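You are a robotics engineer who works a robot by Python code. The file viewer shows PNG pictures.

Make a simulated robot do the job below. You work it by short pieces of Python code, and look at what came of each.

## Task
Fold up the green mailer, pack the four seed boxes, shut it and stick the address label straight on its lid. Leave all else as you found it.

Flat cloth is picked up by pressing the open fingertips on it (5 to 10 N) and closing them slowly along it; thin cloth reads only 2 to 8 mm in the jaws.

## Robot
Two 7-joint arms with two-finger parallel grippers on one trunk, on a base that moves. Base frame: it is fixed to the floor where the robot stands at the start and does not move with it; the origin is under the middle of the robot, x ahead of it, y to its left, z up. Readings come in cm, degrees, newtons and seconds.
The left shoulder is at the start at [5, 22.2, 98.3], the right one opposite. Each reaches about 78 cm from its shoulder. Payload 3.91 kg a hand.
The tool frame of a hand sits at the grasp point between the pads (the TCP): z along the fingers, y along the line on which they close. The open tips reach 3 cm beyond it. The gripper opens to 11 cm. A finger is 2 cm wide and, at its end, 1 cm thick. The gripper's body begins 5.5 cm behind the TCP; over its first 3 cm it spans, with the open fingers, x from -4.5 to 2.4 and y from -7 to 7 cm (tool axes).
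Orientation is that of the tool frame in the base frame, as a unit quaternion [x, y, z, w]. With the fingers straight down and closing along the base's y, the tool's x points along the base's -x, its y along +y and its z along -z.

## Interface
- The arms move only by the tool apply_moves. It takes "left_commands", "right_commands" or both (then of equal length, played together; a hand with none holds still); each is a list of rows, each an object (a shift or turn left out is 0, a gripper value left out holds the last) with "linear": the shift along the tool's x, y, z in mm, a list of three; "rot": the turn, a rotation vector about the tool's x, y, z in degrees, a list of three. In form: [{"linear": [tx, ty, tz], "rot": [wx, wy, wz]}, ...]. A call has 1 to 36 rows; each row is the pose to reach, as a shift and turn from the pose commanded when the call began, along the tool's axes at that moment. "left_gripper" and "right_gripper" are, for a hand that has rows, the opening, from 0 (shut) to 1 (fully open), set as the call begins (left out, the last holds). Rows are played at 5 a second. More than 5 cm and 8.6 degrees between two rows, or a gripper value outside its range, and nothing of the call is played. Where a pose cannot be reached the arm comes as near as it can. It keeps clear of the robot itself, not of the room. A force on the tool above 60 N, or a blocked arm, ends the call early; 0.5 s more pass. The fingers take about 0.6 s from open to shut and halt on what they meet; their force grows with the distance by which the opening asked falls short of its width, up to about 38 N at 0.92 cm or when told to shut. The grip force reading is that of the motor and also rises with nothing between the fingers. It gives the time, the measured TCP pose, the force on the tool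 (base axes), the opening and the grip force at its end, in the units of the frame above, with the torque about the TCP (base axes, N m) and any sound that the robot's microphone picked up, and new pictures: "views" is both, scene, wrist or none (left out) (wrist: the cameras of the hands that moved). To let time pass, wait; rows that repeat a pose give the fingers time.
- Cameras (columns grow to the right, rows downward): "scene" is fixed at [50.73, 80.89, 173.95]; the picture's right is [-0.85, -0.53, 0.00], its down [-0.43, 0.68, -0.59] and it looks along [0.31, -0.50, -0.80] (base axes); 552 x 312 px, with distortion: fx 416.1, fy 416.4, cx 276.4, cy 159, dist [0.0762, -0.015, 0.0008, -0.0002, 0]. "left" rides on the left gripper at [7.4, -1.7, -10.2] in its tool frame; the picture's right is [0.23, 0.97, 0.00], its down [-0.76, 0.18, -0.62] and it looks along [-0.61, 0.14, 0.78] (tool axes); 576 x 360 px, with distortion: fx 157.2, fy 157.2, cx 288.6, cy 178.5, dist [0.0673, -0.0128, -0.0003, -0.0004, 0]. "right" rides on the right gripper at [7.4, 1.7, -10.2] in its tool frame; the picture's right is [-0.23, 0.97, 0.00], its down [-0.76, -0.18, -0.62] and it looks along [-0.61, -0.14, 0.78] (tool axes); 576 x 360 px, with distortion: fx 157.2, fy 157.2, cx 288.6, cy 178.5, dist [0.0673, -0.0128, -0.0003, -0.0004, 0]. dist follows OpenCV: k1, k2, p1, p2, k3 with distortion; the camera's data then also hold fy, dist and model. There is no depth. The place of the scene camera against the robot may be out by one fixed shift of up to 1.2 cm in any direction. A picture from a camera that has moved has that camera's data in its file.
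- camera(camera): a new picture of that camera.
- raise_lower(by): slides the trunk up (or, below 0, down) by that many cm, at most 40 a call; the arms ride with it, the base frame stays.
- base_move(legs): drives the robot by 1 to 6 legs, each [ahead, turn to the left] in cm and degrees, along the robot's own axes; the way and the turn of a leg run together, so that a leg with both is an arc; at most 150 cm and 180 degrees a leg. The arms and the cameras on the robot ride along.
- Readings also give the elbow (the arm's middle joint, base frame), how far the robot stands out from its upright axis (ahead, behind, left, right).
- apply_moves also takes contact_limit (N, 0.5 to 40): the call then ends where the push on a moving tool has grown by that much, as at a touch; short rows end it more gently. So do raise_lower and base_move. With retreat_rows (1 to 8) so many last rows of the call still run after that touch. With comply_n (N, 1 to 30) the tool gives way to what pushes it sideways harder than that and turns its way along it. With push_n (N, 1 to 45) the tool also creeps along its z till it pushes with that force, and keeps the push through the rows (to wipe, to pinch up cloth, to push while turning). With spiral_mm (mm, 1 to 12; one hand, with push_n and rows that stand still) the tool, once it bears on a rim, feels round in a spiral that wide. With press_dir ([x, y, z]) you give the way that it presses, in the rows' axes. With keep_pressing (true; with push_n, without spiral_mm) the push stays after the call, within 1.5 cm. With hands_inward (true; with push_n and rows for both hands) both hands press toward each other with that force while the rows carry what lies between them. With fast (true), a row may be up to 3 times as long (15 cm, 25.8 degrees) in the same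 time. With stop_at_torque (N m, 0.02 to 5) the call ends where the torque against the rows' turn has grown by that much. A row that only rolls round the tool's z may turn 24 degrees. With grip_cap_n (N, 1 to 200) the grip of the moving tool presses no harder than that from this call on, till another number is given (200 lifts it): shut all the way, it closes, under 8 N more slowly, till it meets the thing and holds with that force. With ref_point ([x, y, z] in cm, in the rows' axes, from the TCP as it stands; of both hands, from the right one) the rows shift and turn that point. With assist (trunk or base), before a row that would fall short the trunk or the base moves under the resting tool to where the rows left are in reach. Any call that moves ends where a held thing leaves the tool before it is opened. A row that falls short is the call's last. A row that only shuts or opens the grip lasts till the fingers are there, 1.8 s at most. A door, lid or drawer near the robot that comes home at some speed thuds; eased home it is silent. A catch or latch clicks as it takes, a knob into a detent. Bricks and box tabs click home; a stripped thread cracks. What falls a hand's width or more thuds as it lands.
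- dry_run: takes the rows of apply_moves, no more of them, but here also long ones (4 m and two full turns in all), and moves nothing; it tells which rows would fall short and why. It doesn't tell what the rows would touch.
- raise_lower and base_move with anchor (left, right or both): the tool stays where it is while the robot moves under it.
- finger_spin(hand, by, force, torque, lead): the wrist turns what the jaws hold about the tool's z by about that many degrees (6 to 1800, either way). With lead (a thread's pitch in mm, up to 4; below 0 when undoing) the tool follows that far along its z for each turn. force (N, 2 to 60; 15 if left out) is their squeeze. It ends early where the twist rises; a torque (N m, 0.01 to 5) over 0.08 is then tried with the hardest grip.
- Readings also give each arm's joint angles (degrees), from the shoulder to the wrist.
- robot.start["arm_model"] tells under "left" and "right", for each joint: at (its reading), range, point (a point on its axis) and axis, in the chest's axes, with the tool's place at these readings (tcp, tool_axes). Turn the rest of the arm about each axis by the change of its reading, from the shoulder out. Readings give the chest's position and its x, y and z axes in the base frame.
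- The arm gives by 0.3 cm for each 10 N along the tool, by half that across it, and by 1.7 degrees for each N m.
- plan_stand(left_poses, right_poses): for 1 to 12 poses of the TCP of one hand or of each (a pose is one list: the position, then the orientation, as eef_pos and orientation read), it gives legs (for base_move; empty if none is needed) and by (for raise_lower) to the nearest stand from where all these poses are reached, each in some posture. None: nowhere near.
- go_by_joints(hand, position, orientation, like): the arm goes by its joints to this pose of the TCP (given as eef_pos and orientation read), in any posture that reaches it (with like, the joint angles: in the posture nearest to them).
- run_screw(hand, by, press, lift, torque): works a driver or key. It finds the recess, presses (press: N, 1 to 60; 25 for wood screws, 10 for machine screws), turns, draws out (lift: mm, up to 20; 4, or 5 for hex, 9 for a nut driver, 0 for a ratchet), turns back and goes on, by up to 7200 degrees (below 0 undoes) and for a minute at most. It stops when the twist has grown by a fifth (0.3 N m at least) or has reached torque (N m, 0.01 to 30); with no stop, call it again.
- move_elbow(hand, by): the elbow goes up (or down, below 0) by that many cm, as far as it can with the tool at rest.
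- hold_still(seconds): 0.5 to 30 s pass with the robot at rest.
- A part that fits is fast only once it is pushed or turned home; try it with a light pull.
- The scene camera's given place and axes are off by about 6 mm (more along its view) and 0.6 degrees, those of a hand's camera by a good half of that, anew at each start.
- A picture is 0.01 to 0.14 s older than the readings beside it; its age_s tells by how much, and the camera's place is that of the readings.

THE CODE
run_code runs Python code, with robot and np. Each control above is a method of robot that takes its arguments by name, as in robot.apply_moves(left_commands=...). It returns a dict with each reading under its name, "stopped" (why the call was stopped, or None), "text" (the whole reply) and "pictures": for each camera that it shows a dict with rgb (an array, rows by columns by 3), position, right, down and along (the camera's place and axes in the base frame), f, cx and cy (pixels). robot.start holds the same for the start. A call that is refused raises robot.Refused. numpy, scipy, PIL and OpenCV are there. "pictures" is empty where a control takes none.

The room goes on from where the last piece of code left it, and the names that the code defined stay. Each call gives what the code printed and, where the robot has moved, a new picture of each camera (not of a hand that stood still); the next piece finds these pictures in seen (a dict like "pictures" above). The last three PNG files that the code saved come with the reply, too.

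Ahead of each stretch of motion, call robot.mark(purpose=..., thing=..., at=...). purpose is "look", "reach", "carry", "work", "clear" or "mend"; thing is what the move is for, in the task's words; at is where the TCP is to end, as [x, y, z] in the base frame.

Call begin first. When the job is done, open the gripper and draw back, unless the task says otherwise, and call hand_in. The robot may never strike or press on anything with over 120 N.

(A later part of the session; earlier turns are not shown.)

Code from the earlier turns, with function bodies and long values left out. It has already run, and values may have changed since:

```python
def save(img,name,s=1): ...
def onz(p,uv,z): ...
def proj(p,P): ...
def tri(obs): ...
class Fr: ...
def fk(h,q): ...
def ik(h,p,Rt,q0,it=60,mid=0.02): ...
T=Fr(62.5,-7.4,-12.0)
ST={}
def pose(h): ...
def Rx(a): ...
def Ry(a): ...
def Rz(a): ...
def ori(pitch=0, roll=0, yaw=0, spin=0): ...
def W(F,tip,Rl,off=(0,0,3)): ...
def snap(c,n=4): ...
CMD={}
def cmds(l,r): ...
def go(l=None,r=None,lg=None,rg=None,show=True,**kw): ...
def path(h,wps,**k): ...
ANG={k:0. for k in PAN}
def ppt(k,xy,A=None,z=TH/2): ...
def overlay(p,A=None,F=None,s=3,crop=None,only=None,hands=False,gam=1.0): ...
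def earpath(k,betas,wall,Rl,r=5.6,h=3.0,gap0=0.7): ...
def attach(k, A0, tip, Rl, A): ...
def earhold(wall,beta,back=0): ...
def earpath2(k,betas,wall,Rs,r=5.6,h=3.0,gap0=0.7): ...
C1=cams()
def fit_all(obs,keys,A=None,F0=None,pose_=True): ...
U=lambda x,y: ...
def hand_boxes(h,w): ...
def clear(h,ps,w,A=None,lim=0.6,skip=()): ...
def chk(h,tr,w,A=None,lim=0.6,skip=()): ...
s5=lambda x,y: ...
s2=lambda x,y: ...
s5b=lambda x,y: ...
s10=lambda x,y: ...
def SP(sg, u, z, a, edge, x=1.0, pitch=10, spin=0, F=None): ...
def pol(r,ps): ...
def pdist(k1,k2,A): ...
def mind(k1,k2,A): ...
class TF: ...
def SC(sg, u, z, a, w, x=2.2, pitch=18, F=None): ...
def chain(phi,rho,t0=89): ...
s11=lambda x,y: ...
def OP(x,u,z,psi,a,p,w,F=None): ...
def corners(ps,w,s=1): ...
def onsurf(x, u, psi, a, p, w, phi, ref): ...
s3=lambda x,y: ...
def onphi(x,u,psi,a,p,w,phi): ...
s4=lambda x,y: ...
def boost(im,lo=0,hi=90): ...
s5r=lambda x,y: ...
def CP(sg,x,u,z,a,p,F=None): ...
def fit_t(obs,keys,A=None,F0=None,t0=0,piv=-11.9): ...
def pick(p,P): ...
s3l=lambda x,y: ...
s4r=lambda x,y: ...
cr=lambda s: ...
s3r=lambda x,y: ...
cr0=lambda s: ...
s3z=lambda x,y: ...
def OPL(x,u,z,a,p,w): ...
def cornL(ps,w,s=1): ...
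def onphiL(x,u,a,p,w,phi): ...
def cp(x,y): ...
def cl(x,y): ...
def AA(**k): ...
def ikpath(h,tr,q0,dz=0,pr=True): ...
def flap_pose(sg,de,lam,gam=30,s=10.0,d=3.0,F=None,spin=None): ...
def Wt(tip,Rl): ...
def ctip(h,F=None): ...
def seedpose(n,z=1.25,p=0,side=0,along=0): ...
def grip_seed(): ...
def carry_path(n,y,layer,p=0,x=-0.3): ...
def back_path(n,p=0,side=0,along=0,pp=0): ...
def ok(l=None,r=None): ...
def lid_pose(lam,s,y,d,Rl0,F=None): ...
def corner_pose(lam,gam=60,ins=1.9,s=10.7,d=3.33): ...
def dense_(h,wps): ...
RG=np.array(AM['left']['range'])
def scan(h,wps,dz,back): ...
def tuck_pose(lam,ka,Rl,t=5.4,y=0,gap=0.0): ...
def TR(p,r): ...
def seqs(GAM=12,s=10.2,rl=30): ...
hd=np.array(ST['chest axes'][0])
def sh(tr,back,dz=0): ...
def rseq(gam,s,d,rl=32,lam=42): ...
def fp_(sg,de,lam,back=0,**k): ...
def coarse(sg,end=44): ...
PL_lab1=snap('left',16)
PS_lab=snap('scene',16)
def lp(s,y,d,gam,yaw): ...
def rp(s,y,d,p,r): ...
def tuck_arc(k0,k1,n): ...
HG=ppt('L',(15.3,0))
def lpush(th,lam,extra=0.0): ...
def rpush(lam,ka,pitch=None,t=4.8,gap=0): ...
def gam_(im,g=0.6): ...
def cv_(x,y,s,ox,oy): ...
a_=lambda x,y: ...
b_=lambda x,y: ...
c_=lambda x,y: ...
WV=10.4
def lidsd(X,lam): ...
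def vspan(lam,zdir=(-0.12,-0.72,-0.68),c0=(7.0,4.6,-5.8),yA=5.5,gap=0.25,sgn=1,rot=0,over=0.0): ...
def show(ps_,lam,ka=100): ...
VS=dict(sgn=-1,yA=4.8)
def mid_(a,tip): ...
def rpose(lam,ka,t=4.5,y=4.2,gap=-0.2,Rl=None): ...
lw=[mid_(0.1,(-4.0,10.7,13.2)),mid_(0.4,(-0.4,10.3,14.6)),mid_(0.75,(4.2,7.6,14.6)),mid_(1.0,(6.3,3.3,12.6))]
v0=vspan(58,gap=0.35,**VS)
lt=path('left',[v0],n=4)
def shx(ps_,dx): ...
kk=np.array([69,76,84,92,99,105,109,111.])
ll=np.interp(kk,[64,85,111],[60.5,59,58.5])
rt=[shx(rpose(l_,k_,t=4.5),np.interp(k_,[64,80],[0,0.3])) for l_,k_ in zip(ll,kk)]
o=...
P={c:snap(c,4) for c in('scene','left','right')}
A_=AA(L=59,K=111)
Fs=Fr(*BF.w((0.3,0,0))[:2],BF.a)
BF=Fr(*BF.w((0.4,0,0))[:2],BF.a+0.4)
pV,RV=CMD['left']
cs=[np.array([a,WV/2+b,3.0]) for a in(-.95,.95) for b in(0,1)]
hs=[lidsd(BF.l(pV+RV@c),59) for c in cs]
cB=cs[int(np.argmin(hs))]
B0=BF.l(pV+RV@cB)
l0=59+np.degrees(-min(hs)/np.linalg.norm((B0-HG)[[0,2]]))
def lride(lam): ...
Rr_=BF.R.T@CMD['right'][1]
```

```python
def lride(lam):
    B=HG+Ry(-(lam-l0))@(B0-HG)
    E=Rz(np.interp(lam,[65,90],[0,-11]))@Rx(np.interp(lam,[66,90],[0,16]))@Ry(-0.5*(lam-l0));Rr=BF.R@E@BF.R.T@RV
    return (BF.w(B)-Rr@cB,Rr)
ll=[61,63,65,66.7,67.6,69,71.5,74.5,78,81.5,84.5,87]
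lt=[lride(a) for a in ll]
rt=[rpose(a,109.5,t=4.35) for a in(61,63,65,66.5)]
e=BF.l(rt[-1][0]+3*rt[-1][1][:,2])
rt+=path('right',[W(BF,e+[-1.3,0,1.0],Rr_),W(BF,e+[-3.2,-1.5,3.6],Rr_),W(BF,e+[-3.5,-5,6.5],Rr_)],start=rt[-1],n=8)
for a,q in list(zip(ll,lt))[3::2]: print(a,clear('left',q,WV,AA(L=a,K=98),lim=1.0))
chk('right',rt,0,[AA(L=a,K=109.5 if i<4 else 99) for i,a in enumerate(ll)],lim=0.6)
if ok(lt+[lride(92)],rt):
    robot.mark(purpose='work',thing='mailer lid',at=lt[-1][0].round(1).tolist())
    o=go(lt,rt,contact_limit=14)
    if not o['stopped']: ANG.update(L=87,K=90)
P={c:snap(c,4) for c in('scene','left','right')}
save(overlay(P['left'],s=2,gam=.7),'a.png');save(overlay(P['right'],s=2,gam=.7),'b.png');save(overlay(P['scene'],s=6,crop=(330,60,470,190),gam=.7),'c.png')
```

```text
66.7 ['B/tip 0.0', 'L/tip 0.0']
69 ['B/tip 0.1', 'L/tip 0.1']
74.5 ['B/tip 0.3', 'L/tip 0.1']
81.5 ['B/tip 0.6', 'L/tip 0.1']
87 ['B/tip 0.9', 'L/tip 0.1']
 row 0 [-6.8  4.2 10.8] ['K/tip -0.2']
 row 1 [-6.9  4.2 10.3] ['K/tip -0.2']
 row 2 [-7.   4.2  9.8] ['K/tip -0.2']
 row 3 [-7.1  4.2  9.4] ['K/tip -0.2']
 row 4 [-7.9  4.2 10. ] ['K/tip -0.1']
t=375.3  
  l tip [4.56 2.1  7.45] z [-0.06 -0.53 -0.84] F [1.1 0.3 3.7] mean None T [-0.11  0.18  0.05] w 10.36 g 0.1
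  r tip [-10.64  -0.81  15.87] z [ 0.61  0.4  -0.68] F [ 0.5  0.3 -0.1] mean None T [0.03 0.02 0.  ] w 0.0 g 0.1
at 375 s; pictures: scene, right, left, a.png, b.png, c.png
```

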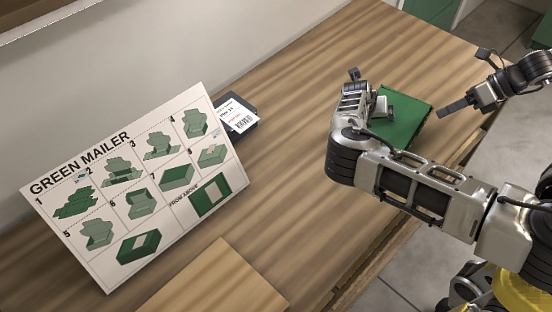

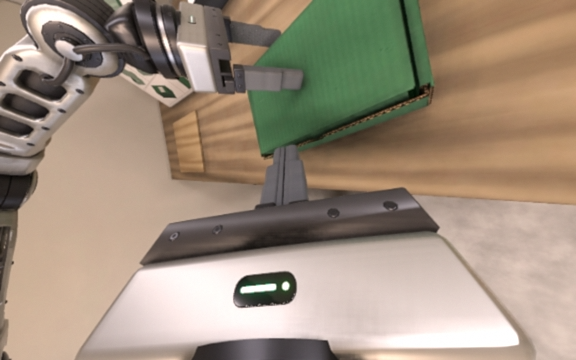

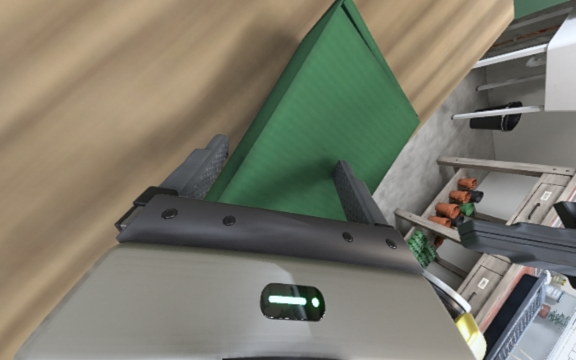

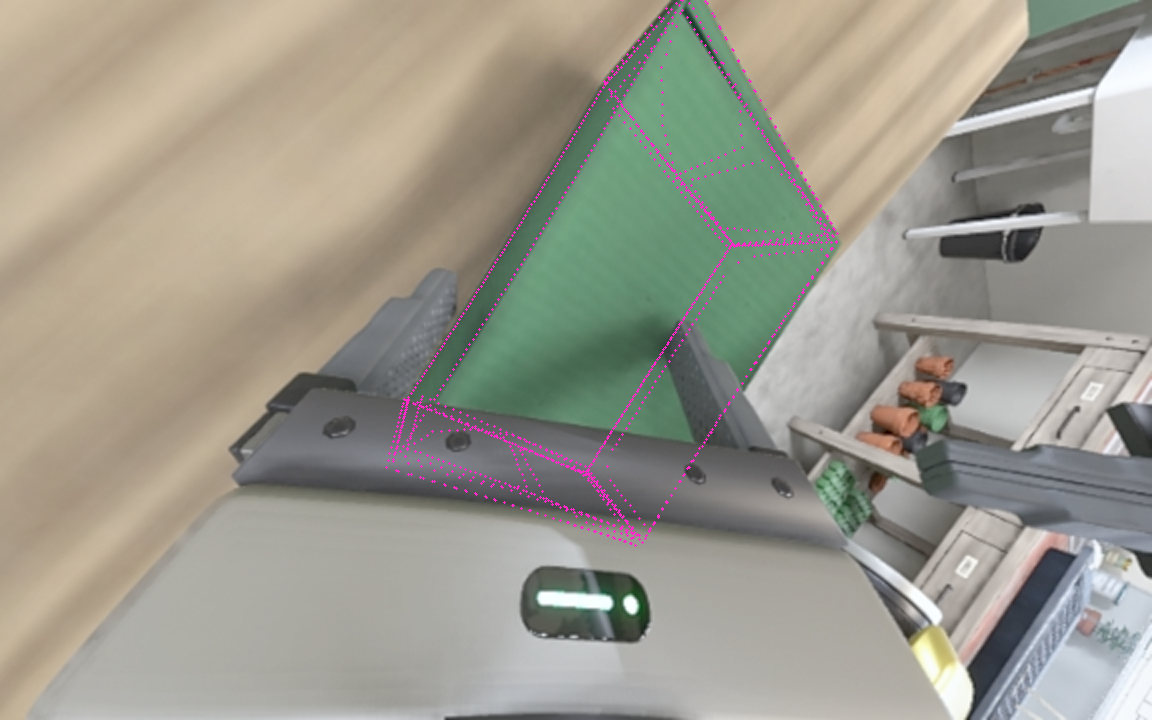

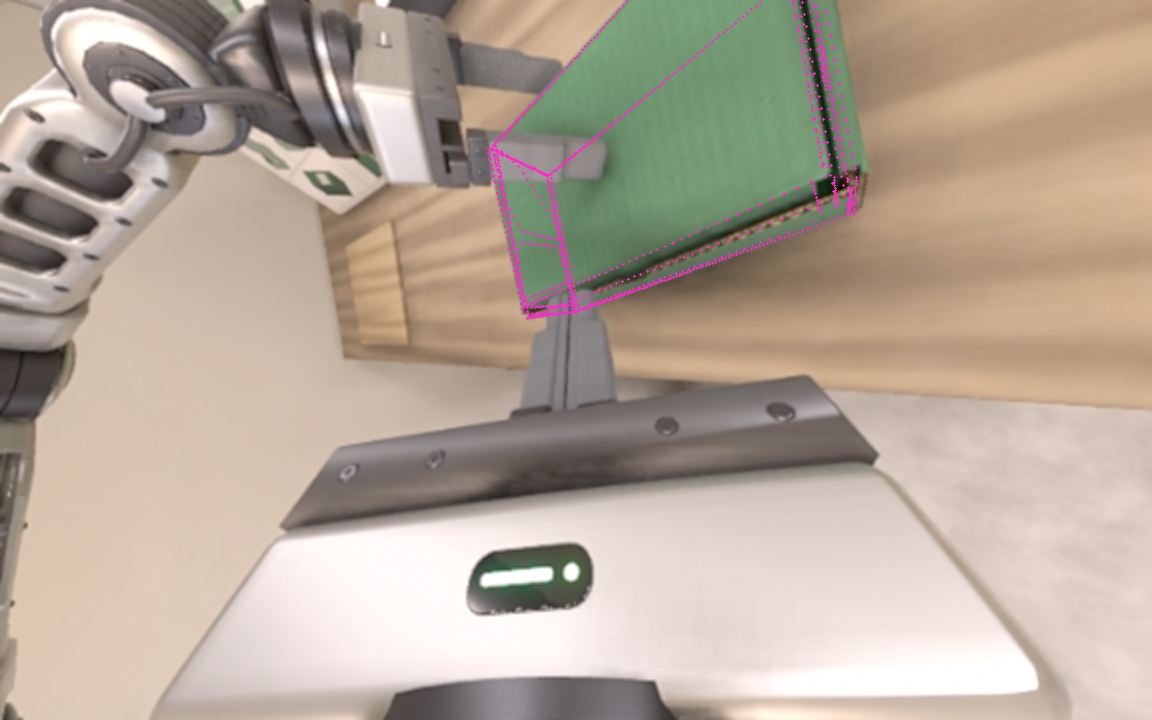

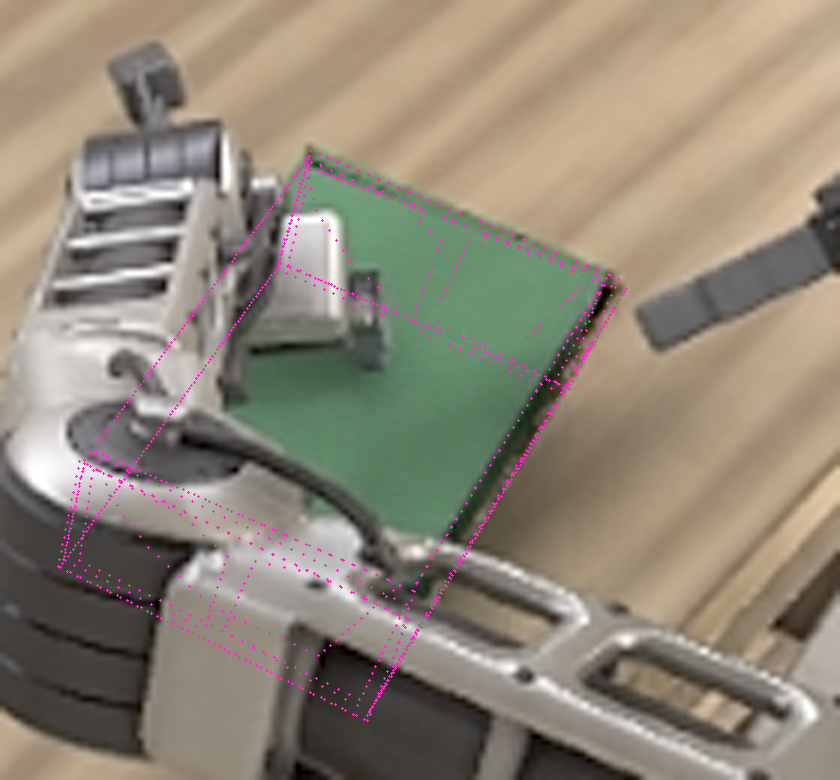

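```python
p0,R0_=CMD['left']
lt=[(p0+[0,0,-0.22*i],R0_) for i in range(1,7)]
robot.mark(purpose='work',thing='mailer lid',at=lt[-1][0].round(1).tolist())
o=go(lt,contact_limit=10)
print(BF.l(pose('left')[0]+pose('left')[1]@cB))
P={c:snap(c,6) for c in('scene','left','right')}
save(gam_(P['left']['rgb'][0:230,190:440],.7),'a.png',4);save(gam_(P['right']['rgb'][0:180,220:460],.7),'b.png',5);save(overlay(P['scene'],AA(L=90),s=6,crop=(330,60,470,190),gam=.7),'c.png')
```

```text
t=377.2 stopped in row 6 (left hand): the force on the tool changed by as much as was asked; the commanded pose now lies on the row's line, as far along as the tool got 
  l tip [4.37 1.93 6.66] z [-0.06 -0.54 -0.84] F [-0.1  1.3  1.9] mean None T [-0.03  0.13 -0.09] w 10.36 g 0.1
  r tip [-10.67  -0.79  15.85] z [ 0.61  0.41 -0.68] F [ 0.   0.  -0.5] mean None T [0.01 0.02 0.01] w 0.0 g 0.0
[-0.65  0.73  7.8 ]
at 377 s; pictures: scene, left, a.png, b.png, c.png
```

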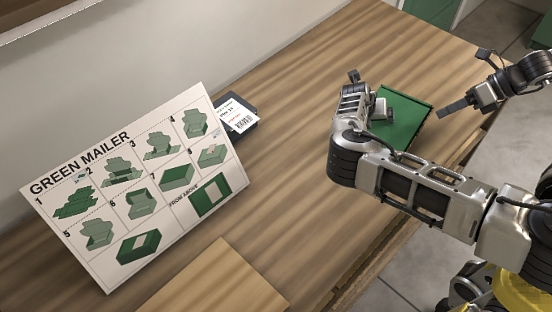

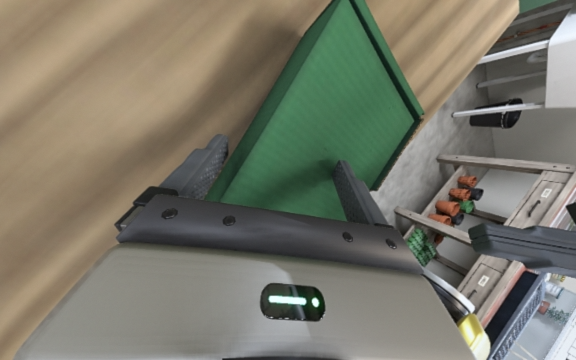

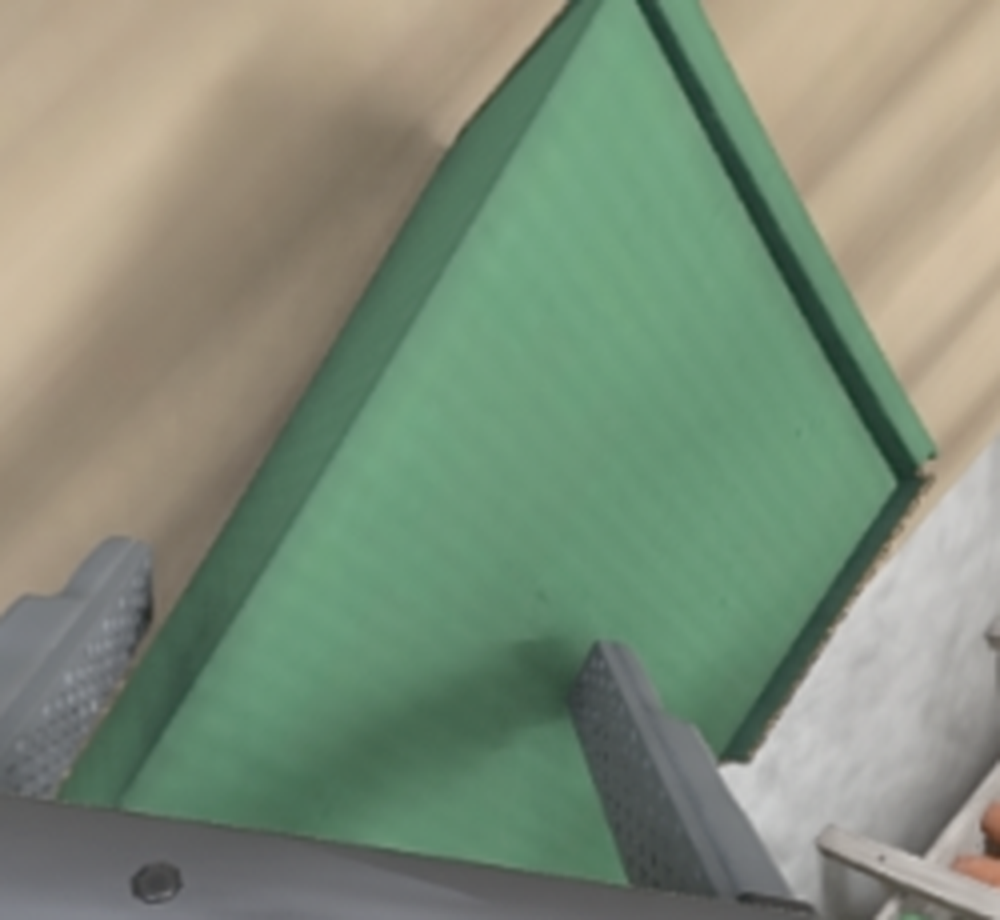

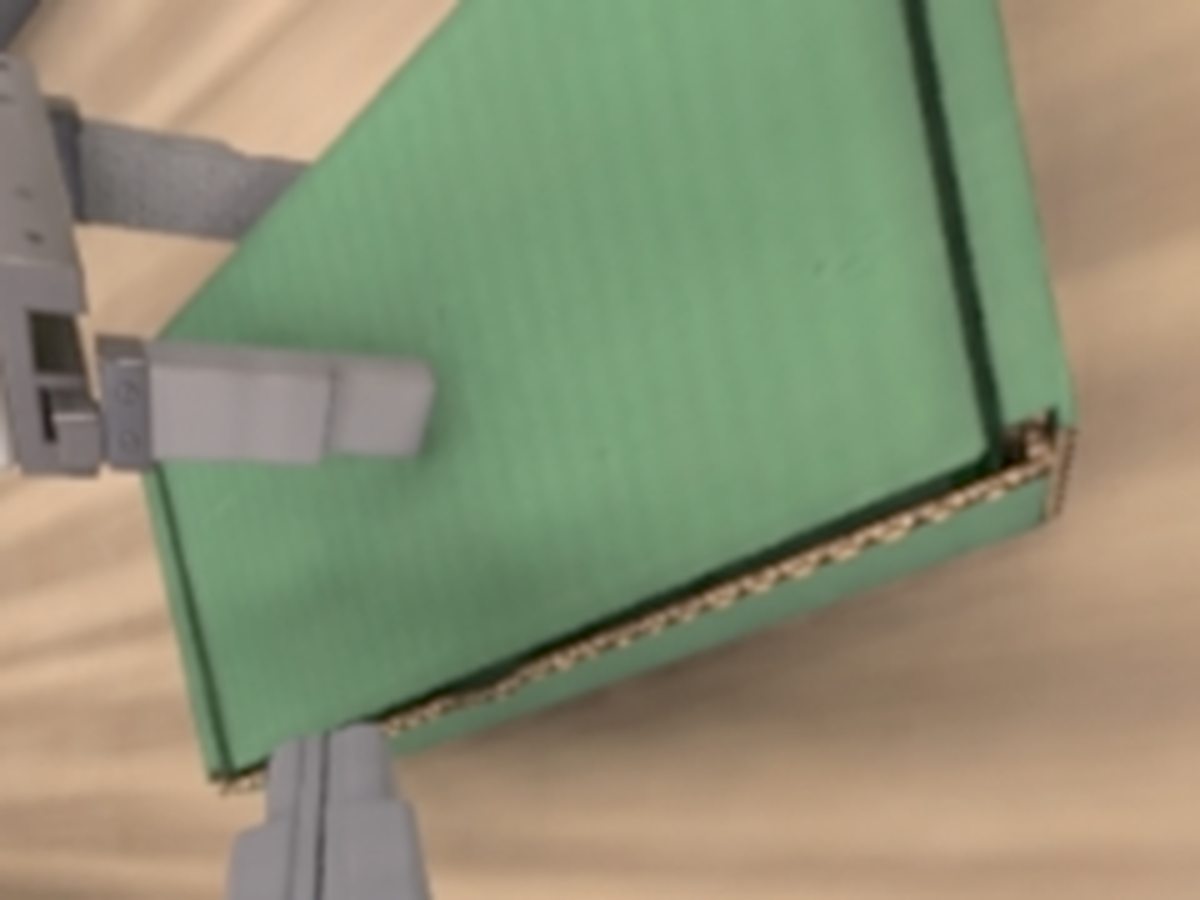

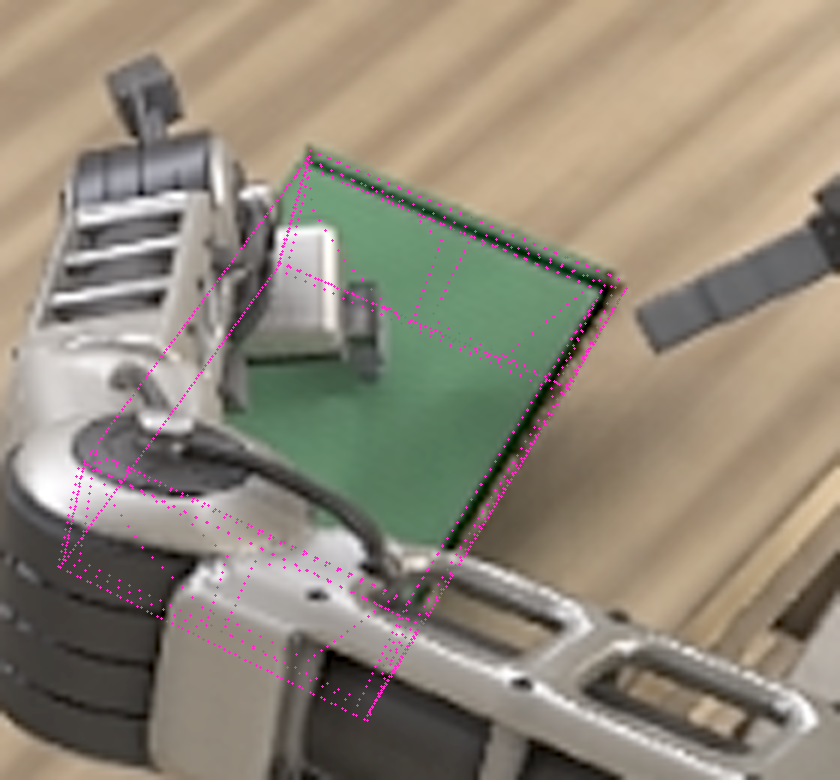

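```python
ANG.update(L=91.3,K=88)
save(PL_lab1['rgb'][10:150,430:576],'a.png',7);save(PS_lab['rgb'][85:150,205:265],'b.png',14)
print(T.l(PL_lab1['position']),T.l(PS_lab['position']))
print([k for k in('P0','P1','P2','P3','P4','P5','P6','C','C1','C108','C138') if isinstance(globals()[k],dict)])
for nm in('P0','P1','P2','P3','P4','P5','P6','C','C1','C108','C138'):
    D=globals()[nm]
    if isinstance(D,dict):
        for c in('left','right'):
            if c in D and isinstance(D[c],dict): print(nm,c,T.l(D[c]['position']).round(0),proj(D[c],T.w((28,34.6,6.9))).round(0))
print('start',[(c,proj(robot.start['pictures'][c],T.w((28,34.6,6.9))).round(0)) for c in('left','right')])
```

```text
[ 0.04 33.4  33.14] [-30.08  83.66  93.8 ]
['P0', 'P1', 'P2', 'P3', 'P4', 'P5', 'P6', 'C', 'C1', 'C108', 'C138']
P0 left [-29.  17.  30.] [[263. 270.]]
P0 right [-31. -16.  25.] [[460. 292.]]
P1 left [-7. 34. 30.] [[265. 228.]]
P1 right [-18.   3.  25.] [[492. 253.]]
P2 left [-32.  23.  13.] [[283. 278.]]
P2 right [-10.  -5.  12.] [[594. 260.]]
P3 left [-32.  23.  13.] [[283. 277.]]
P3 right [-13.  10.  12.] [[469. 273.]]
P4 left [-11.  16.  12.] [[351. 286.]]
P4 right [-29.   4.  13.] [[482. 274.]]
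P5 left [-11.  16.  12.] [[350. 285.]]
P5 right [-22.   3.  15.] [[466. 210.]]
P6 left [-4. 31. 13.] [[271. 316.]]
P6 right [ -5. -13.  14.] [[-10000. -10000.]]
C left [-15.  14.  10.] [[305. 254.]]
C right [-12.   3.  12.] [[482. 278.]]
C1 left [-13.  19.  11.] [[309. 240.]]
C1 right [-15.  -5.  11.] [[383. 122.]]
C108 left [-25.  18.  13.] [[314. 237.]]
C108 right [-15.   6.  12.] [[504. 267.]]
C138 left [-23.  18.  12.] [[318. 242.]]
C138 right [-15.   6.  12.] [[504. 267.]]
start [('left', array([[263., 270.]])), ('right', array([[460., 292.]]))]
at 377 s; pictures: a.png, b.png
```

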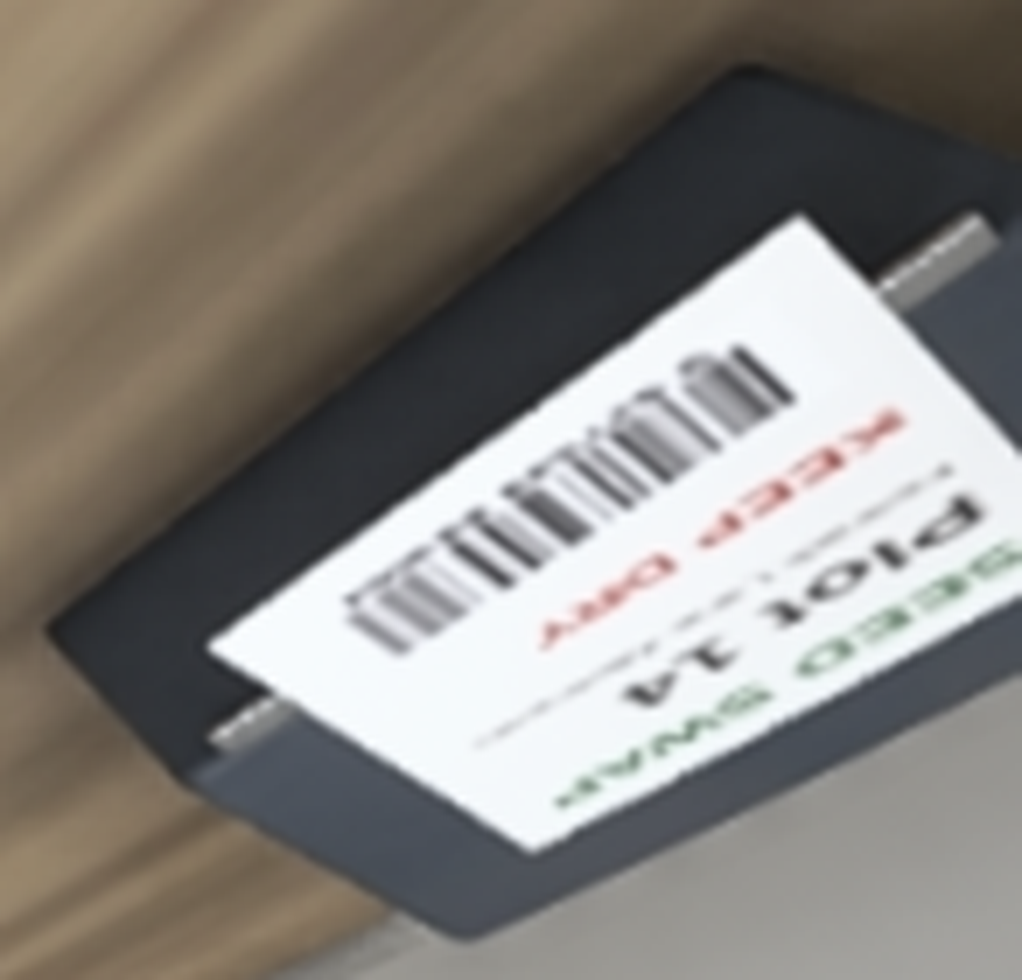

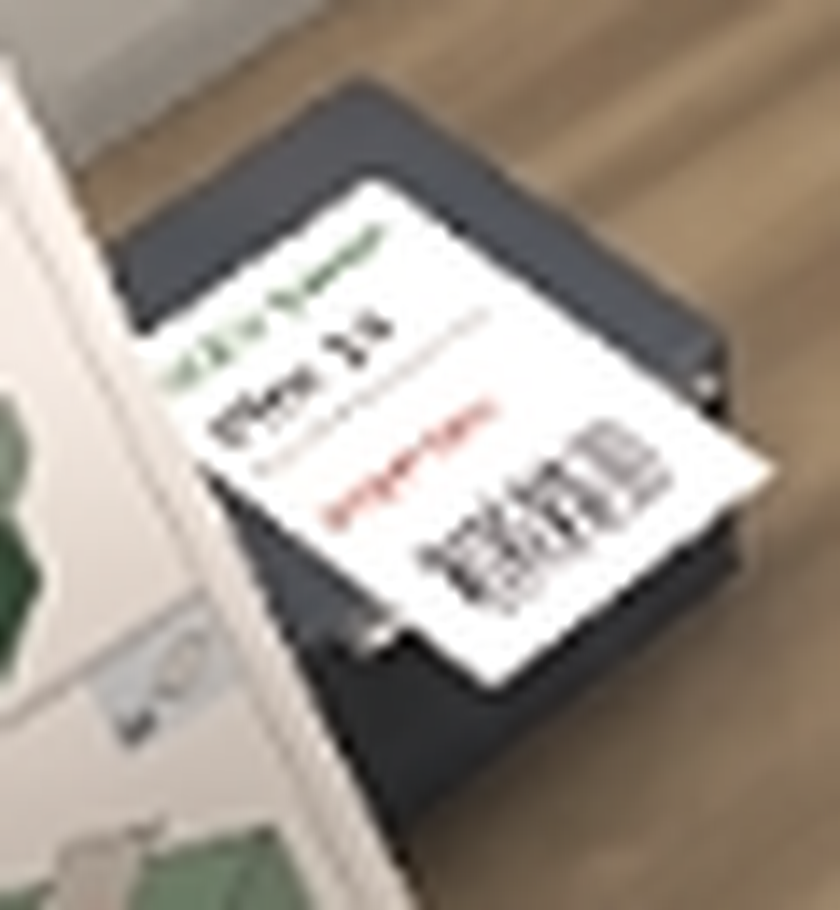

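```python
la=lambda x,y:cv_(x,y,7,430,10);sb=lambda x,y:cv_(x,y,14,205,85)
pts={'near right':((205,649),(782,468)),'near left':((802,211),(491,691)),'far right':((532,855),(374,174)),'plate right':((213,738),(716,385)),'plate left':((980,217),(368,650)),
'body far right':((462,945),(362,72)),'body top front right':((183,785),(733,345)),'body foot front right':((43,627),(742,567))}
LB={}
for k,(a,b) in pts.items():
    X,e=tri([(PL_lab1,la(*a)),(PS_lab,sb(*b))]);LB[k]=T.l(X);print(k,T.l(X).round(2),np.round(e,2))
print(np.linalg.norm(LB['near right']-LB['near left']),np.linalg.norm(LB['near right']-LB['far right']))
print(T.l(onz(PL_lab1,la(750,60),80)))
for nm,c in(('C1','right'),('P5','right'),('P2','right')):
    D=globals()[nm][c];u=proj(D,T.w((30,34.6,6)))[0];print(nm,u)
D=C1['right'];save(D['rgb'][90:160,340:430],'a.png',10)
```

```text
near right [26.47 31.07  7.6 ] [0.18 0.18]
near left [26.55 38.83  7.39] [0.17 0.17]
far right [38.36 31.16  7.44] [0.18 0.18]
plate right [29.56 29.94  6.9 ] [0.11 0.11]
plate left [28.8  39.94  7.63] [0.21 0.21]
body far right [41.07 29.09  7.02] [0.17 0.17]
body top front right [29.95 29.07  7.18] [0.06 0.06]
body foot front right [29.93 29.1   0.18] [0.22 0.22]
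7.766907700378039 11.883698737025542
[29.86 41.06  0.  ]
C1 [377.85 126.32]
P5 [458.46 208.99]
P2 [575.93 257.44]
at 377 s; pictures: a.png
```

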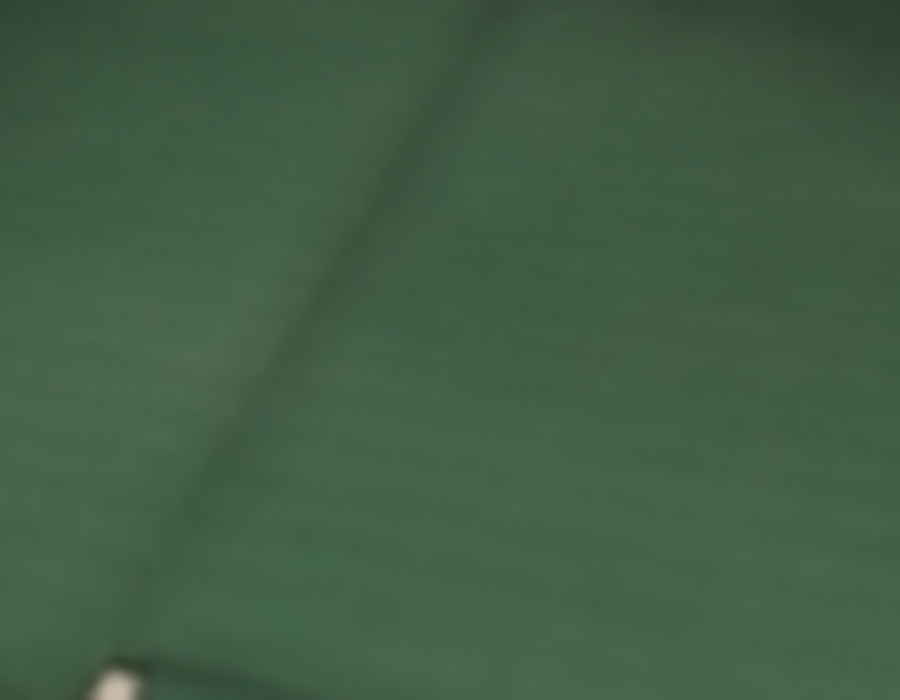

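```python
def Hz(pitch=90,yaw=0,roll=0): return Rz(yaw)@Rx(roll)@ori(pitch,0,0,90)
print(Hz().round(2),ST['left_joint angles'],ST['right_joint angles'])
gl=Wt((28.1,34.95,7.3),Hz());pre=Wt((22.5,34.95,7.3),Hz())
plc=W(BF,(-4.3,-1.9,9.4),Hz(82))
for dz in(-8,-14,-20,-26):
    up=(CMD['left'][0]+[0,0,8],CMD['left'][1])
    seq=[up]+sh([Wt((15,30,12),Hz(70,-15)),pre,gl,Wt((16,34,11),Hz(85)),W(BF,(-2,10,14),Hz(82,-4)),W(BF,(-4.3,-1.9,12),Hz(82)),plc,W(BF,(-8.5,-1.9,10),Hz(82))],0,dz)
    print(dz,robot.dry_run(**cmds(seq,None))['text'][:400])
    b,m,Q=scan('left',seq,0,0);print('   ',b,Q[[3,7]].round())
```

```text
[[-0. -0.  1.]
 [-1.  0.  0.]
 [-0. -1. -0.]] [76.8, 9.6, -107.9, 65.0, -72.1, 38.4, -5.0] [28.7, 73.1, -59.1, 138.1, -140.5, 38.1, 71.8]
-8 left hand would fall short: row 2, 3, 4, 5, 6, 7, 8, 9 (row 2: joint 5 at its end (1 is at the shoulder); short by 3.7 cm and 18.0 degrees; no clear posture reaches the last pose from here; it does with the base -10.0 cm ahead and 0.0 to the left and the trunk moved by -30.0; with assist the robot looks for a place from which the rows are in reach)
    10.488979402685104 [[  32.   -7.    1.   52. -140.   -9. -136.]
 [  44.  -21.  -99.   70.  -33. -109. -172.]]
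-14 left hand would fall short: row 2, 3, 4, 5, 6, 7, 8, 9 (row 2: joint 5 at its end (1 is at the shoulder); short by 2.7 cm and 12.0 degrees; no clear posture reaches the last pose from here; it does with the base -10.0 cm ahead and 0.0 to the left and the trunk moved by -15.0; with assist the robot looks for a place from which the rows are in reach)
    11.413547988664176 [[  33.  -17.   17.   65. -155.    6. -138.]
 [ -25.  -23.  -37.   97. -164.  -25. -142.]]
-20 left hand would fall short: row 2, 3, 4, 5, 6, 7, 8, 9 (row 2: joint 5 at its end (1 is at the shoulder); short by 0.5 cm and 2.0 degrees; no clear posture reaches the last pose from here; it does with the base -10.0 cm ahead and 0.0 to the left and the trunk moved by -15.0; it does with the tool turned by [-4.0, 0.0, -30.0] degrees about the base axes; with assist the robot looks for a place from
    3.9982234549739943 [[ 103.    9. -147.   72. -164.   58.   47.]
 [  91.  -23. -111.   91. -156.  115.   30.]]
-26 left hand would fall short: row 3, 4, 5, 7, 8, 9 (row 3: joint 5 at its end (1 is at the shoulder); short by 7.7 cm and 21.0 degrees; no clear posture reaches the last pose from here; it does with the base -10.0 cm ahead and 0.0 to the left; with assist the robot looks for a place from which the rows are in reach)
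    3.0039403865333445 [[ 112.   12. -147.   78. -164.   56.   46.]
 [ 104.  -23. -106.   94. -145.  115.   31.]]
at 377 s; pictures: scene
```

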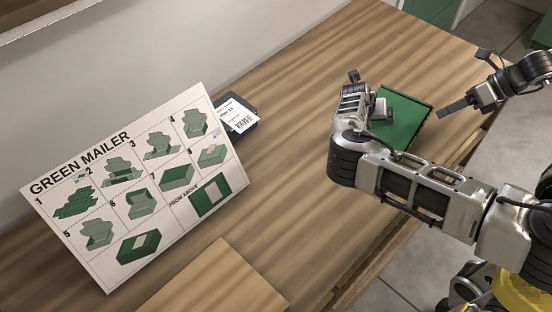

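```python
rng=np.random.default_rng(0)
def sols(h,ps_,dz,back,n=24):
    c=np.array(ST['chest position'])+[0,0,dz]-back*hd;A=np.array(ST['chest axes']);out=[]
    for _ in range(n):
        q0=RG[:,0]+(RG[:,1]-RG[:,0])*rng.uniform(.15,.85,7)
        q,e,er,pt=ik(h,A@(ps_[0]-c),A@ps_[1],q0,it=90,mid=0.15)
        if e<.1 and er<.5: out.append((np.minimum(q-RG[:,0],RG[:,1]-q).min(),q,T.l(A.T@pt[3]+c)))
    out.sort(key=lambda a:-a[0]);res_=[]
    for o_ in out:
        if all(np.abs(o_[1]-r_[1]).max()>45 for r_ in res_): res_.append(o_)
    return res_[:4]
for dz in(-12,-24,-34):
    print('dz',dz,'grasp')
    for m,q,el in sols('left',gl,dz,0): print('    m%3.0f'%m,q.round(),'elbow',el.round())
    for back in(0,11):
        print('  place back',back)
        for m,q,el in sols('left',plc,dz,back): print('    m%3.0f'%m,q.round(),'elbow',el.round())
```

```text
dz -12 grasp
    m 34 [ 36.  11. -32.  61. 115.  24.   1.] elbow [-20.  46.   9.]
    m 27 [  66.   24.  -99.   61.  -36.  -50. -145.] elbow [-14.  52.  20.]
    m 15 [ 31.  -6.  -1.  61. -72.  -7. 157.] elbow [-23.  38.   8.]
    m 10 [ 32. -13.  10.  61. -20.  -2.  93.] elbow [-23.  36.   8.]
  place back 0
    m  1 [ 25. -22. -77.  77. -63. -96. 168.] elbow [-28.  29.   8.]
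    m  0 [  53.  -21. -101.   77.  -23. -115. -172.] elbow [-19.  29.  16.]
    m  0 [ 20. -23. -72.  77. 111.  92. -14.] elbow [-30.  29.   7.]
  place back 11
    m  0 [  65.  -23. -104.   58.   -8.  -97. -164.] elbow [-27.  29.  20.]
    m  0 [ 45. -23. -76.  58. 136.  88.  -1.] elbow [-32.  29.  13.]
dz -24 grasp
    m 32 [ 39.   9. -22.  78. -28. -32. 135.] elbow [-19.  45.  -2.]
    m 18 [  97.   25. -129.   78.   -9.  -57. -140.] elbow [-11.  52.  22.]
    m 12 [ 49.  23. -46.  78. 152.  40. -19.] elbow [-17.  52.   3.]
    m  9 [ 36. -14.   7.  78. -13. -23.  86.] elbow [-21.  35.  -2.]
  place back 0
  place back 11
    m  2 [  84.  -21. -100.   71.    8. -104. -169.] elbow [-24.  29.  17.]
    m  0 [ 56. -23. -72.  71. -35. -98. 165.] elbow [-29.  29.   6.]
    m  0 [ 56. -23. -71.  71. 144.  97. -16.] elbow [-29.  29.   6.]
    m  0 [  93.  -23. -109.   71. -157.  102.   20.] elbow [-25.  28.  21.]
dz -34 grasp
    m 26 [ 57.  23. -43.  84. -12. -48. 146.] elbow [-15.  52.  -4.]
    m  8 [  99.   33. -109.   84.   -1.  -53. -164.] elbow [-13.  56.  13.]
    m  8 [ 45. -15.   7.  84. -14. -38.  85.] elbow [-18.  34.  -9.]
    m  0 [ 46.   0. -11.  84. 164.  41. -70.] elbow [-17.  41.  -9.]
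  place back 0
  place back 11
    m  2 [ 107.  -21. -102.   73.   31. -101. -166.] elbow [-25.  29.  18.]
    m  1 [ 110.  -22. -105.   73. -144.  100.   16.] elbow [-26.  29.  19.]
    m  0 [  77.  -23.  -72.   73.  -16. -106.  164.] elbow [-25.  29.   5.]
    m  0 [ 75. -23. -71.  73. 162. 105. -17.] elbow [-25.  28.   4.]
at 377 s; pictures: none, as the robot has not moved
```

```python
def Hz(pitch=90,yaw=0,roll=0): return Rz(yaw)@Rx(roll)@ori(pitch,0,0,-90)
gl=Wt((28.1,34.95,7.3),Hz());pre=Wt((22.5,34.95,7.3),Hz())
def best(ps_,dz,q0,c=None,A=None):
    c=(np.array(ST['chest position']) if c is None else c)+[0,0,dz];A=np.array(ST['chest axes']) if A is None else A
    q,e,er,pt=ik('left',A@(ps_[0]-c),A@ps_[1],q0,it=150,mid=0.15);return q,e,er,T.l(A.T@pt[3]+c)
q0=[66,24,-99,61,-36,-50,35]
for dz in(-8,-14,-20):
    q,e,er,el=best(gl,dz,q0);print('dz',dz,'grasp',q.round(),'%.1f %.1f'%(e,er),el.round())
    for a in(0,-10,-20,-30,-40):
        F_=Fr(BF.o[0],BF.o[1],BF.a+a)
        for nm,ps_ in(('place',W(F_,(-4.3,-1.9,9.4),Hz(82))),('back ',W(F_,(-8.5,-1.9,10.2),Hz(82)))):
            q,e,er,el=best(ps_,dz,[60,-10,-95,85,-20,-90,20]);print('    turn',a,nm,q.round(),'%.1f %.1f'%(e,er),el.round())
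```

```text
dz -8 grasp [ 60.  20. -96.  52. -44. -48.  41.] 0.0 0.0 [-14.  49.  22.]
    turn 0 place [  45.  -21. -100.   70.  -31. -110.   10.] 0.0 0.0 [-21.  29.  17.]
    turn 0 back  [  36.  -22.  -96.   73.  -43. -112.    2.] 0.0 0.0 [-25.  29.  14.]
    turn -10 place [  47.  -12. -103.   84.  -32. -105.    8.] 0.0 0.0 [-19.  33.  16.]
    turn -10 back  [  36.  -12.  -98.   88.  -45. -106.   -2.] 0.0 0.0 [-23.  33.  13.]
    turn -20 place [  50.   -4. -105.   94.  -32.  -99.    7.] 0.0 0.0 [-17.  37.  17.]
    turn -20 back  [  46.   -4. -106.  101.  -36. -105.    3.] 0.0 0.0 [-19.  37.  15.]
    turn -30 place [  54.    4. -108.  103.  -32.  -91.    9.] 0.0 0.0 [-16.  41.  18.]
    turn -30 back  [  52.    4. -111.  110.  -35.  -98.    6.] 0.0 0.0 [-16.  42.  17.]
    turn -40 place [  58.   11. -111.  109.  -33.  -80.   11.] 0.0 0.0 [-15.  45.  20.]
    turn -40 back  [  57.   13. -114.  117.  -36.  -87.   10.] 0.0 0.0 [-15.  46.  20.]
dz -14 grasp [ 66.  26. -95.  65. -35. -50.  30.] 0.0 0.0 [-14.  53.  19.]
    turn 0 place [  49.  -20.  -94.   79.  -32. -114.   -0.] 0.0 0.0 [-20.  29.  12.]
    turn 0 back  [  37.  -23.  -90.   82.  -48. -113.   -9.] 0.0 0.1 [-24.  28.   9.]
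    turn -10 place [  54.  -13.  -99.   92.  -27. -111.    2.] 0.0 0.0 [-17.  33.  13.]
    turn -10 back  [  37.  -14.  -92.   96.  -47. -109.  -13.] 0.0 0.0 [-23.  33.   7.]
    turn -20 place [  56.   -5. -101.  103.  -27. -104.    1.] 0.0 0.0 [-16.  37.  13.]
    turn -20 back  [  54.   -6. -103.  109.  -30. -111.   -1.] 0.0 0.0 [-16.  36.  12.]
    turn -30 place [  60.    3. -104.  111.  -26.  -95.    3.] 0.0 0.0 [-14.  41.  15.]
    turn -30 back  [  58.    3. -106.  118.  -28. -103.    1.] 0.0 0.0 [-14.  41.  14.]
    turn -40 place [  64.   12. -106.  117.  -26.  -84.    5.] 0.0 0.0 [-13.  45.  17.]
    turn -40 back  [  63.   13. -109.  125.  -28.  -91.    4.] 0.0 0.0 [-13.  46.  16.]
dz -20 grasp [ 72.  30. -93.  74. -26. -51.  21.] 0.0 0.0 [-13.  54.  16.]
    turn 0 place [  48.  -22.  -85.   85.  -40. -114.  -13.] 0.0 0.0 [-20.  29.   6.]
    turn 0 back  [  41.  -23.  -86.   91.  -49. -115.  -19.] 0.8 2.1 [-23.  28.   4.]
    turn -10 place [  57.  -14.  -92.   98.  -27. -114.   -7.] 0.0 0.0 [-16.  32.   9.]
    turn -10 back  [  40.  -17.  -86.  102.  -47. -112.  -23.] 0.0 0.0 [-22.  31.   3.]
    turn -20 place [  62.   -6.  -96.  109.  -21. -109.   -4.] 0.0 0.0 [-14.  36.  10.]
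    turn -20 back  [  53.   -8.  -94.  114.  -31. -113.  -14.] 0.0 0.0 [-16.  35.   7.]
    turn -30 place [ 65.   3. -98. 117. -18. -99.  -2.] 0.0 0.0 [-13.  41.  11.]
    turn -30 back  [  64.    1. -100.  124.  -21. -108.   -4.] 0.0 0.0 [-13.  40.  11.]
    turn -40 place [  69.   12. -100.  124.  -17.  -87.   -0.] 0.0 0.0 [-12.  45.  13.]
    turn -40 back  [  68.   12. -102.  132.  -19.  -95.   -2.] 0.0 0.0 [-12.  46.  13.]
at 377 s; pictures: none, as the robot has not moved
```

```python
def jpath(h,q0,q1,n):
    c=np.array(ST['chest position']);A=np.array(ST['chest axes']);out=[]
    for a in np.arange(1,n+1)/n:
        P_,R__,_,_=fk(h,np.array(q0)+(np.array(q1)-q0)*a);out.append((A.T@P_+c,A.T@R__))
    return out
for dz in(-5,-9):
    up=(CMD['left'][0]+[0,0,6],CMD['left'][1])
    qa=best(up,0,ST['left_joint angles'])[0];qb=best(sh([pre],0,dz)[0],0,q0)[0]
    jp=jpath('left',qa,qb,8)
    if dz==-9: print(qa.round(),qb.round(),[T.l(q[0]+3*q[1][:,2]).round().tolist() for q in jp])
    for a in(0,-10):
        F_=Fr(BF.o[0],BF.o[1],BF.a+a)
        seq=[up]+jp+sh([gl,Wt((20,35,9),Hz(88)),Wt((10,26,13),Hz(84,2)),W(F_,(-2,10,14),Hz(82,-3)),W(F_,(-4.3,-1.9,12),Hz(82)),W(F_,(-4.3,-1.9,9.4),Hz(82)),W(F_,(-7.5,-1.9,10),Hz(82))],0,dz)
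        print(dz,a,robot.dry_run(**cmds(seq,None))['text'][:420])
```

```text
-5 0 left hand would fall short: row 14, 16 (row 14: the arm would meet the other arm; short by 2.6 cm and 1.0 degrees; no clear posture reaches the last pose from here; it does with the base -10.0 cm ahead and 0.0 to the left and the trunk moved by -30.0; it does with the tool turned by [-2.0, 0.0, -15.0] degrees about the base axes; with assist the robot looks for a place from which the rows are in reach)
-5 -10 every row is in reach
[  82.   13. -104.   72.  -75.   43.    2.] [ 59.  29. -97.  74. -40. -59.  33.] [[6.0, 8.0, 14.0], [9.0, 8.0, 15.0], [12.0, 9.0, 16.0], [16.0, 11.0, 18.0], [19.0, 15.0, 18.0], [21.0, 21.0, 18.0], [23.0, 28.0, 17.0], [23.0, 35.0, 16.0]]
-9 0 left hand would fall short: row 14, 15, 16 (row 14: the arm would meet the other arm; short by 3.5 cm and 1.0 degrees; no clear posture reaches the last pose from here; it does with the base -10.0 cm ahead and 0.0 to the left and the trunk moved by -15.0; it does with the tool turned by [-2.0, -10.0, -11.0] degrees about the base axes; with assist the robot looks for a place from which the rows are in reach)
-9 -10 every row is in reach
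at 377 s; pictures: scene
```

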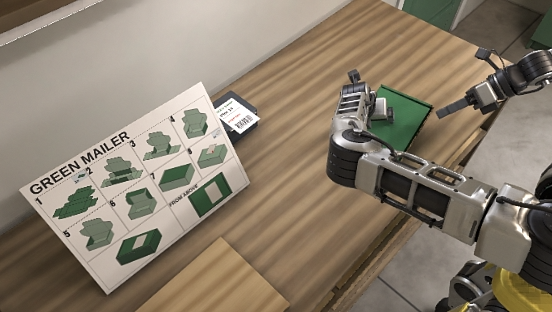

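```python
for dz in(-4,-6,-9):
    up=(CMD['left'][0]+[0,0,6],CMD['left'][1])
    qa=best(up,0,ST['left_joint angles'])[0];qb=best(sh([pre],0,dz)[0],0,q0)[0]
    jp=jpath('left',qa,qb,8)
    F_=BF
    seq=[up]+jp+sh([gl,Wt((20,35,9),Hz(88)),Wt((10,26,13),Hz(84,2)),W(F_,(-2,10,14),Hz(82,-3)),W(F_,(-4.3,-1.9,12),Hz(82)),W(F_,(-4.3,-1.9,9.4),Hz(82)),W(F_,(-7.5,-1.9,10),Hz(82))],0,dz)
    rs=[W(BF,(-6,-8,20),TR(25,25))]*8+sh([W(BF,(4.5,-8,17),TR(5,15))]*5+[W(BF,(4.5,-1.9,9),TR(5,0))]*3,0,dz)
    print(dz,robot.dry_run(**cmds(seq,rs))['text'][:520])
```

```text
-4 left hand would fall short: row 16 (row 16: the arm would meet the robot's body; short by 3.0 cm and 0.0 degrees; no clear posture reaches the last pose from here; it does with the base -10.0 cm ahead and 0.0 to the left and the trunk moved by -30.0; it does with the tool turned by [-2.0, 0.0, -15.0] degrees about the base axes; with assist the robot looks for a place from which the rows are in reach)
-6 left hand would fall short: row 16 (row 16: the arm would meet the robot's body; short by 0.7 cm and 0.0 degrees; no clear posture reaches the last pose from here; it does with the base -10.0 cm ahead and 0.0 to the left and the trunk moved by -30.0; it does with the tool turned by [-2.0, 0.0, -15.0] degrees about the base axes; with assist the robot looks for a place from which the rows are in reach)
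-9 left hand would fall short: row 16 (row 16: the arm would meet the robot's body; short by 0.4 cm and 0.0 degrees; no clear posture reaches the last pose from here; it does with the base -10.0 cm ahead and 0.0 to the left and the trunk moved by -15.0; it does with the tool turned by [-2.0, -10.0, -11.0] degrees about the base axes; with assist the robot looks for a place from which the rows are in reach)
at 377 s; pictures: scene
```

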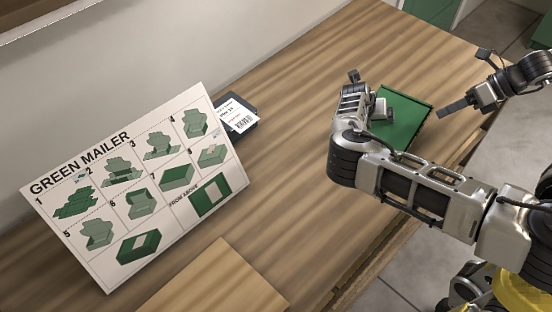

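```python
for sx,sy in((5,5),(6,4)):
  for dz in(-6,-10):
    up=(CMD['left'][0]+[0,0,6],CMD['left'][1])
    qa=best(up,0,ST['left_joint angles'])[0];qb=best(sh([pre],0,dz)[0],0,q0)[0]
    jp=jpath('left',qa,qb,8)
    o_=BF.o+T.R@[sx,sy,0];F_=Fr(o_[0],o_[1],BF.a+3)
    seq=[up]+jp+sh([gl,Wt((20,35,9),Hz(88)),Wt((10,28,13),Hz(84,2)),W(F_,(-2,8,14),Hz(82,-3)),W(F_,(-4.3,-1.9,12),Hz(82)),W(F_,(-4.3,-1.9,9.2),Hz(84)),W(F_,(-8.5,-1.9,10),Hz(82))],0,dz)
    rs=[W(BF,(-6,-8,20),TR(25,25))]*8+sh([W(F_,(4.5,-8,17),TR(10,15))]*5+[W(F_,(4.5,-1.9,8.2),TR(10,0))]*3,0,dz)
    print(sx,sy,dz,robot.dry_run(**cmds(seq,rs))['text'][:320],best(W(F_,(-4.3,-1.9,9.4),Hz(82)),dz,[60,-10,-95,85,-20,-90,20])[0].round())
```

```text
5 5 -6 every row is in reach [  48.  -13.  -98.   71.  -29. -105.   13.]
5 5 -10 every row is in reach [  52.  -12.  -96.   78.  -27. -109.    8.]
6 4 -6 every row is in reach [  48.  -16.  -98.   66.  -28. -103.   13.]
6 4 -10 every row is in reach [  52.  -14.  -96.   73.  -26. -107.    9.]
at 377 s; pictures: scene
```

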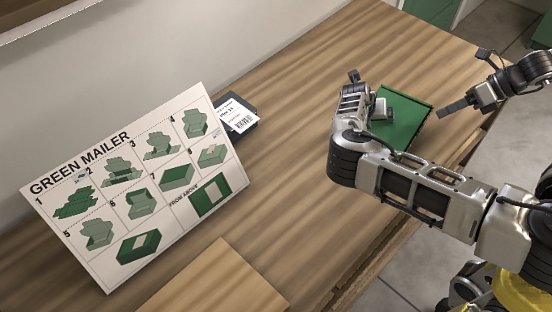

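```python
p0,R0_=CMD['left'];tg=(p0+T.R@[5,5,0],R0_)
lt=[(p0,R0_)]*2+path('left',[tg],n=7)
robot.mark(purpose='carry',thing='mailer',at=tg[0].round(1).tolist())
o=go(lt,push_n=10,press_dir=(R0_.T@[0,0,-1.]).tolist())
o_=BF.o+T.R@[5,5,0];Fs=Fr(o_[0],o_[1],BF.a)
P={c:snap(c,4) for c in('scene','left','right')}
save(overlay(P['right'],None,Fs,s=2,gam=.7),'b.png');save(overlay(P['scene'],None,Fs,s=6,crop=(310,60,450,190),gam=.7),'c.png')
```

```text
t=379.4  
  l tip [10.11  5.72  6.63] z [-0.06 -0.54 -0.84] F [-3.7 -1.9  9.1] mean None T [-0.26  0.53  0.02] w 10.46 g 2.9
  r tip [-10.61  -0.7   15.95] z [ 0.61  0.4  -0.68] F [ 0.7  0.1 -0.7] mean None T [-0.01  0.05  0.03] w 0.0 g 0.0
at 379 s; pictures: scene, left, b.png, c.png
```

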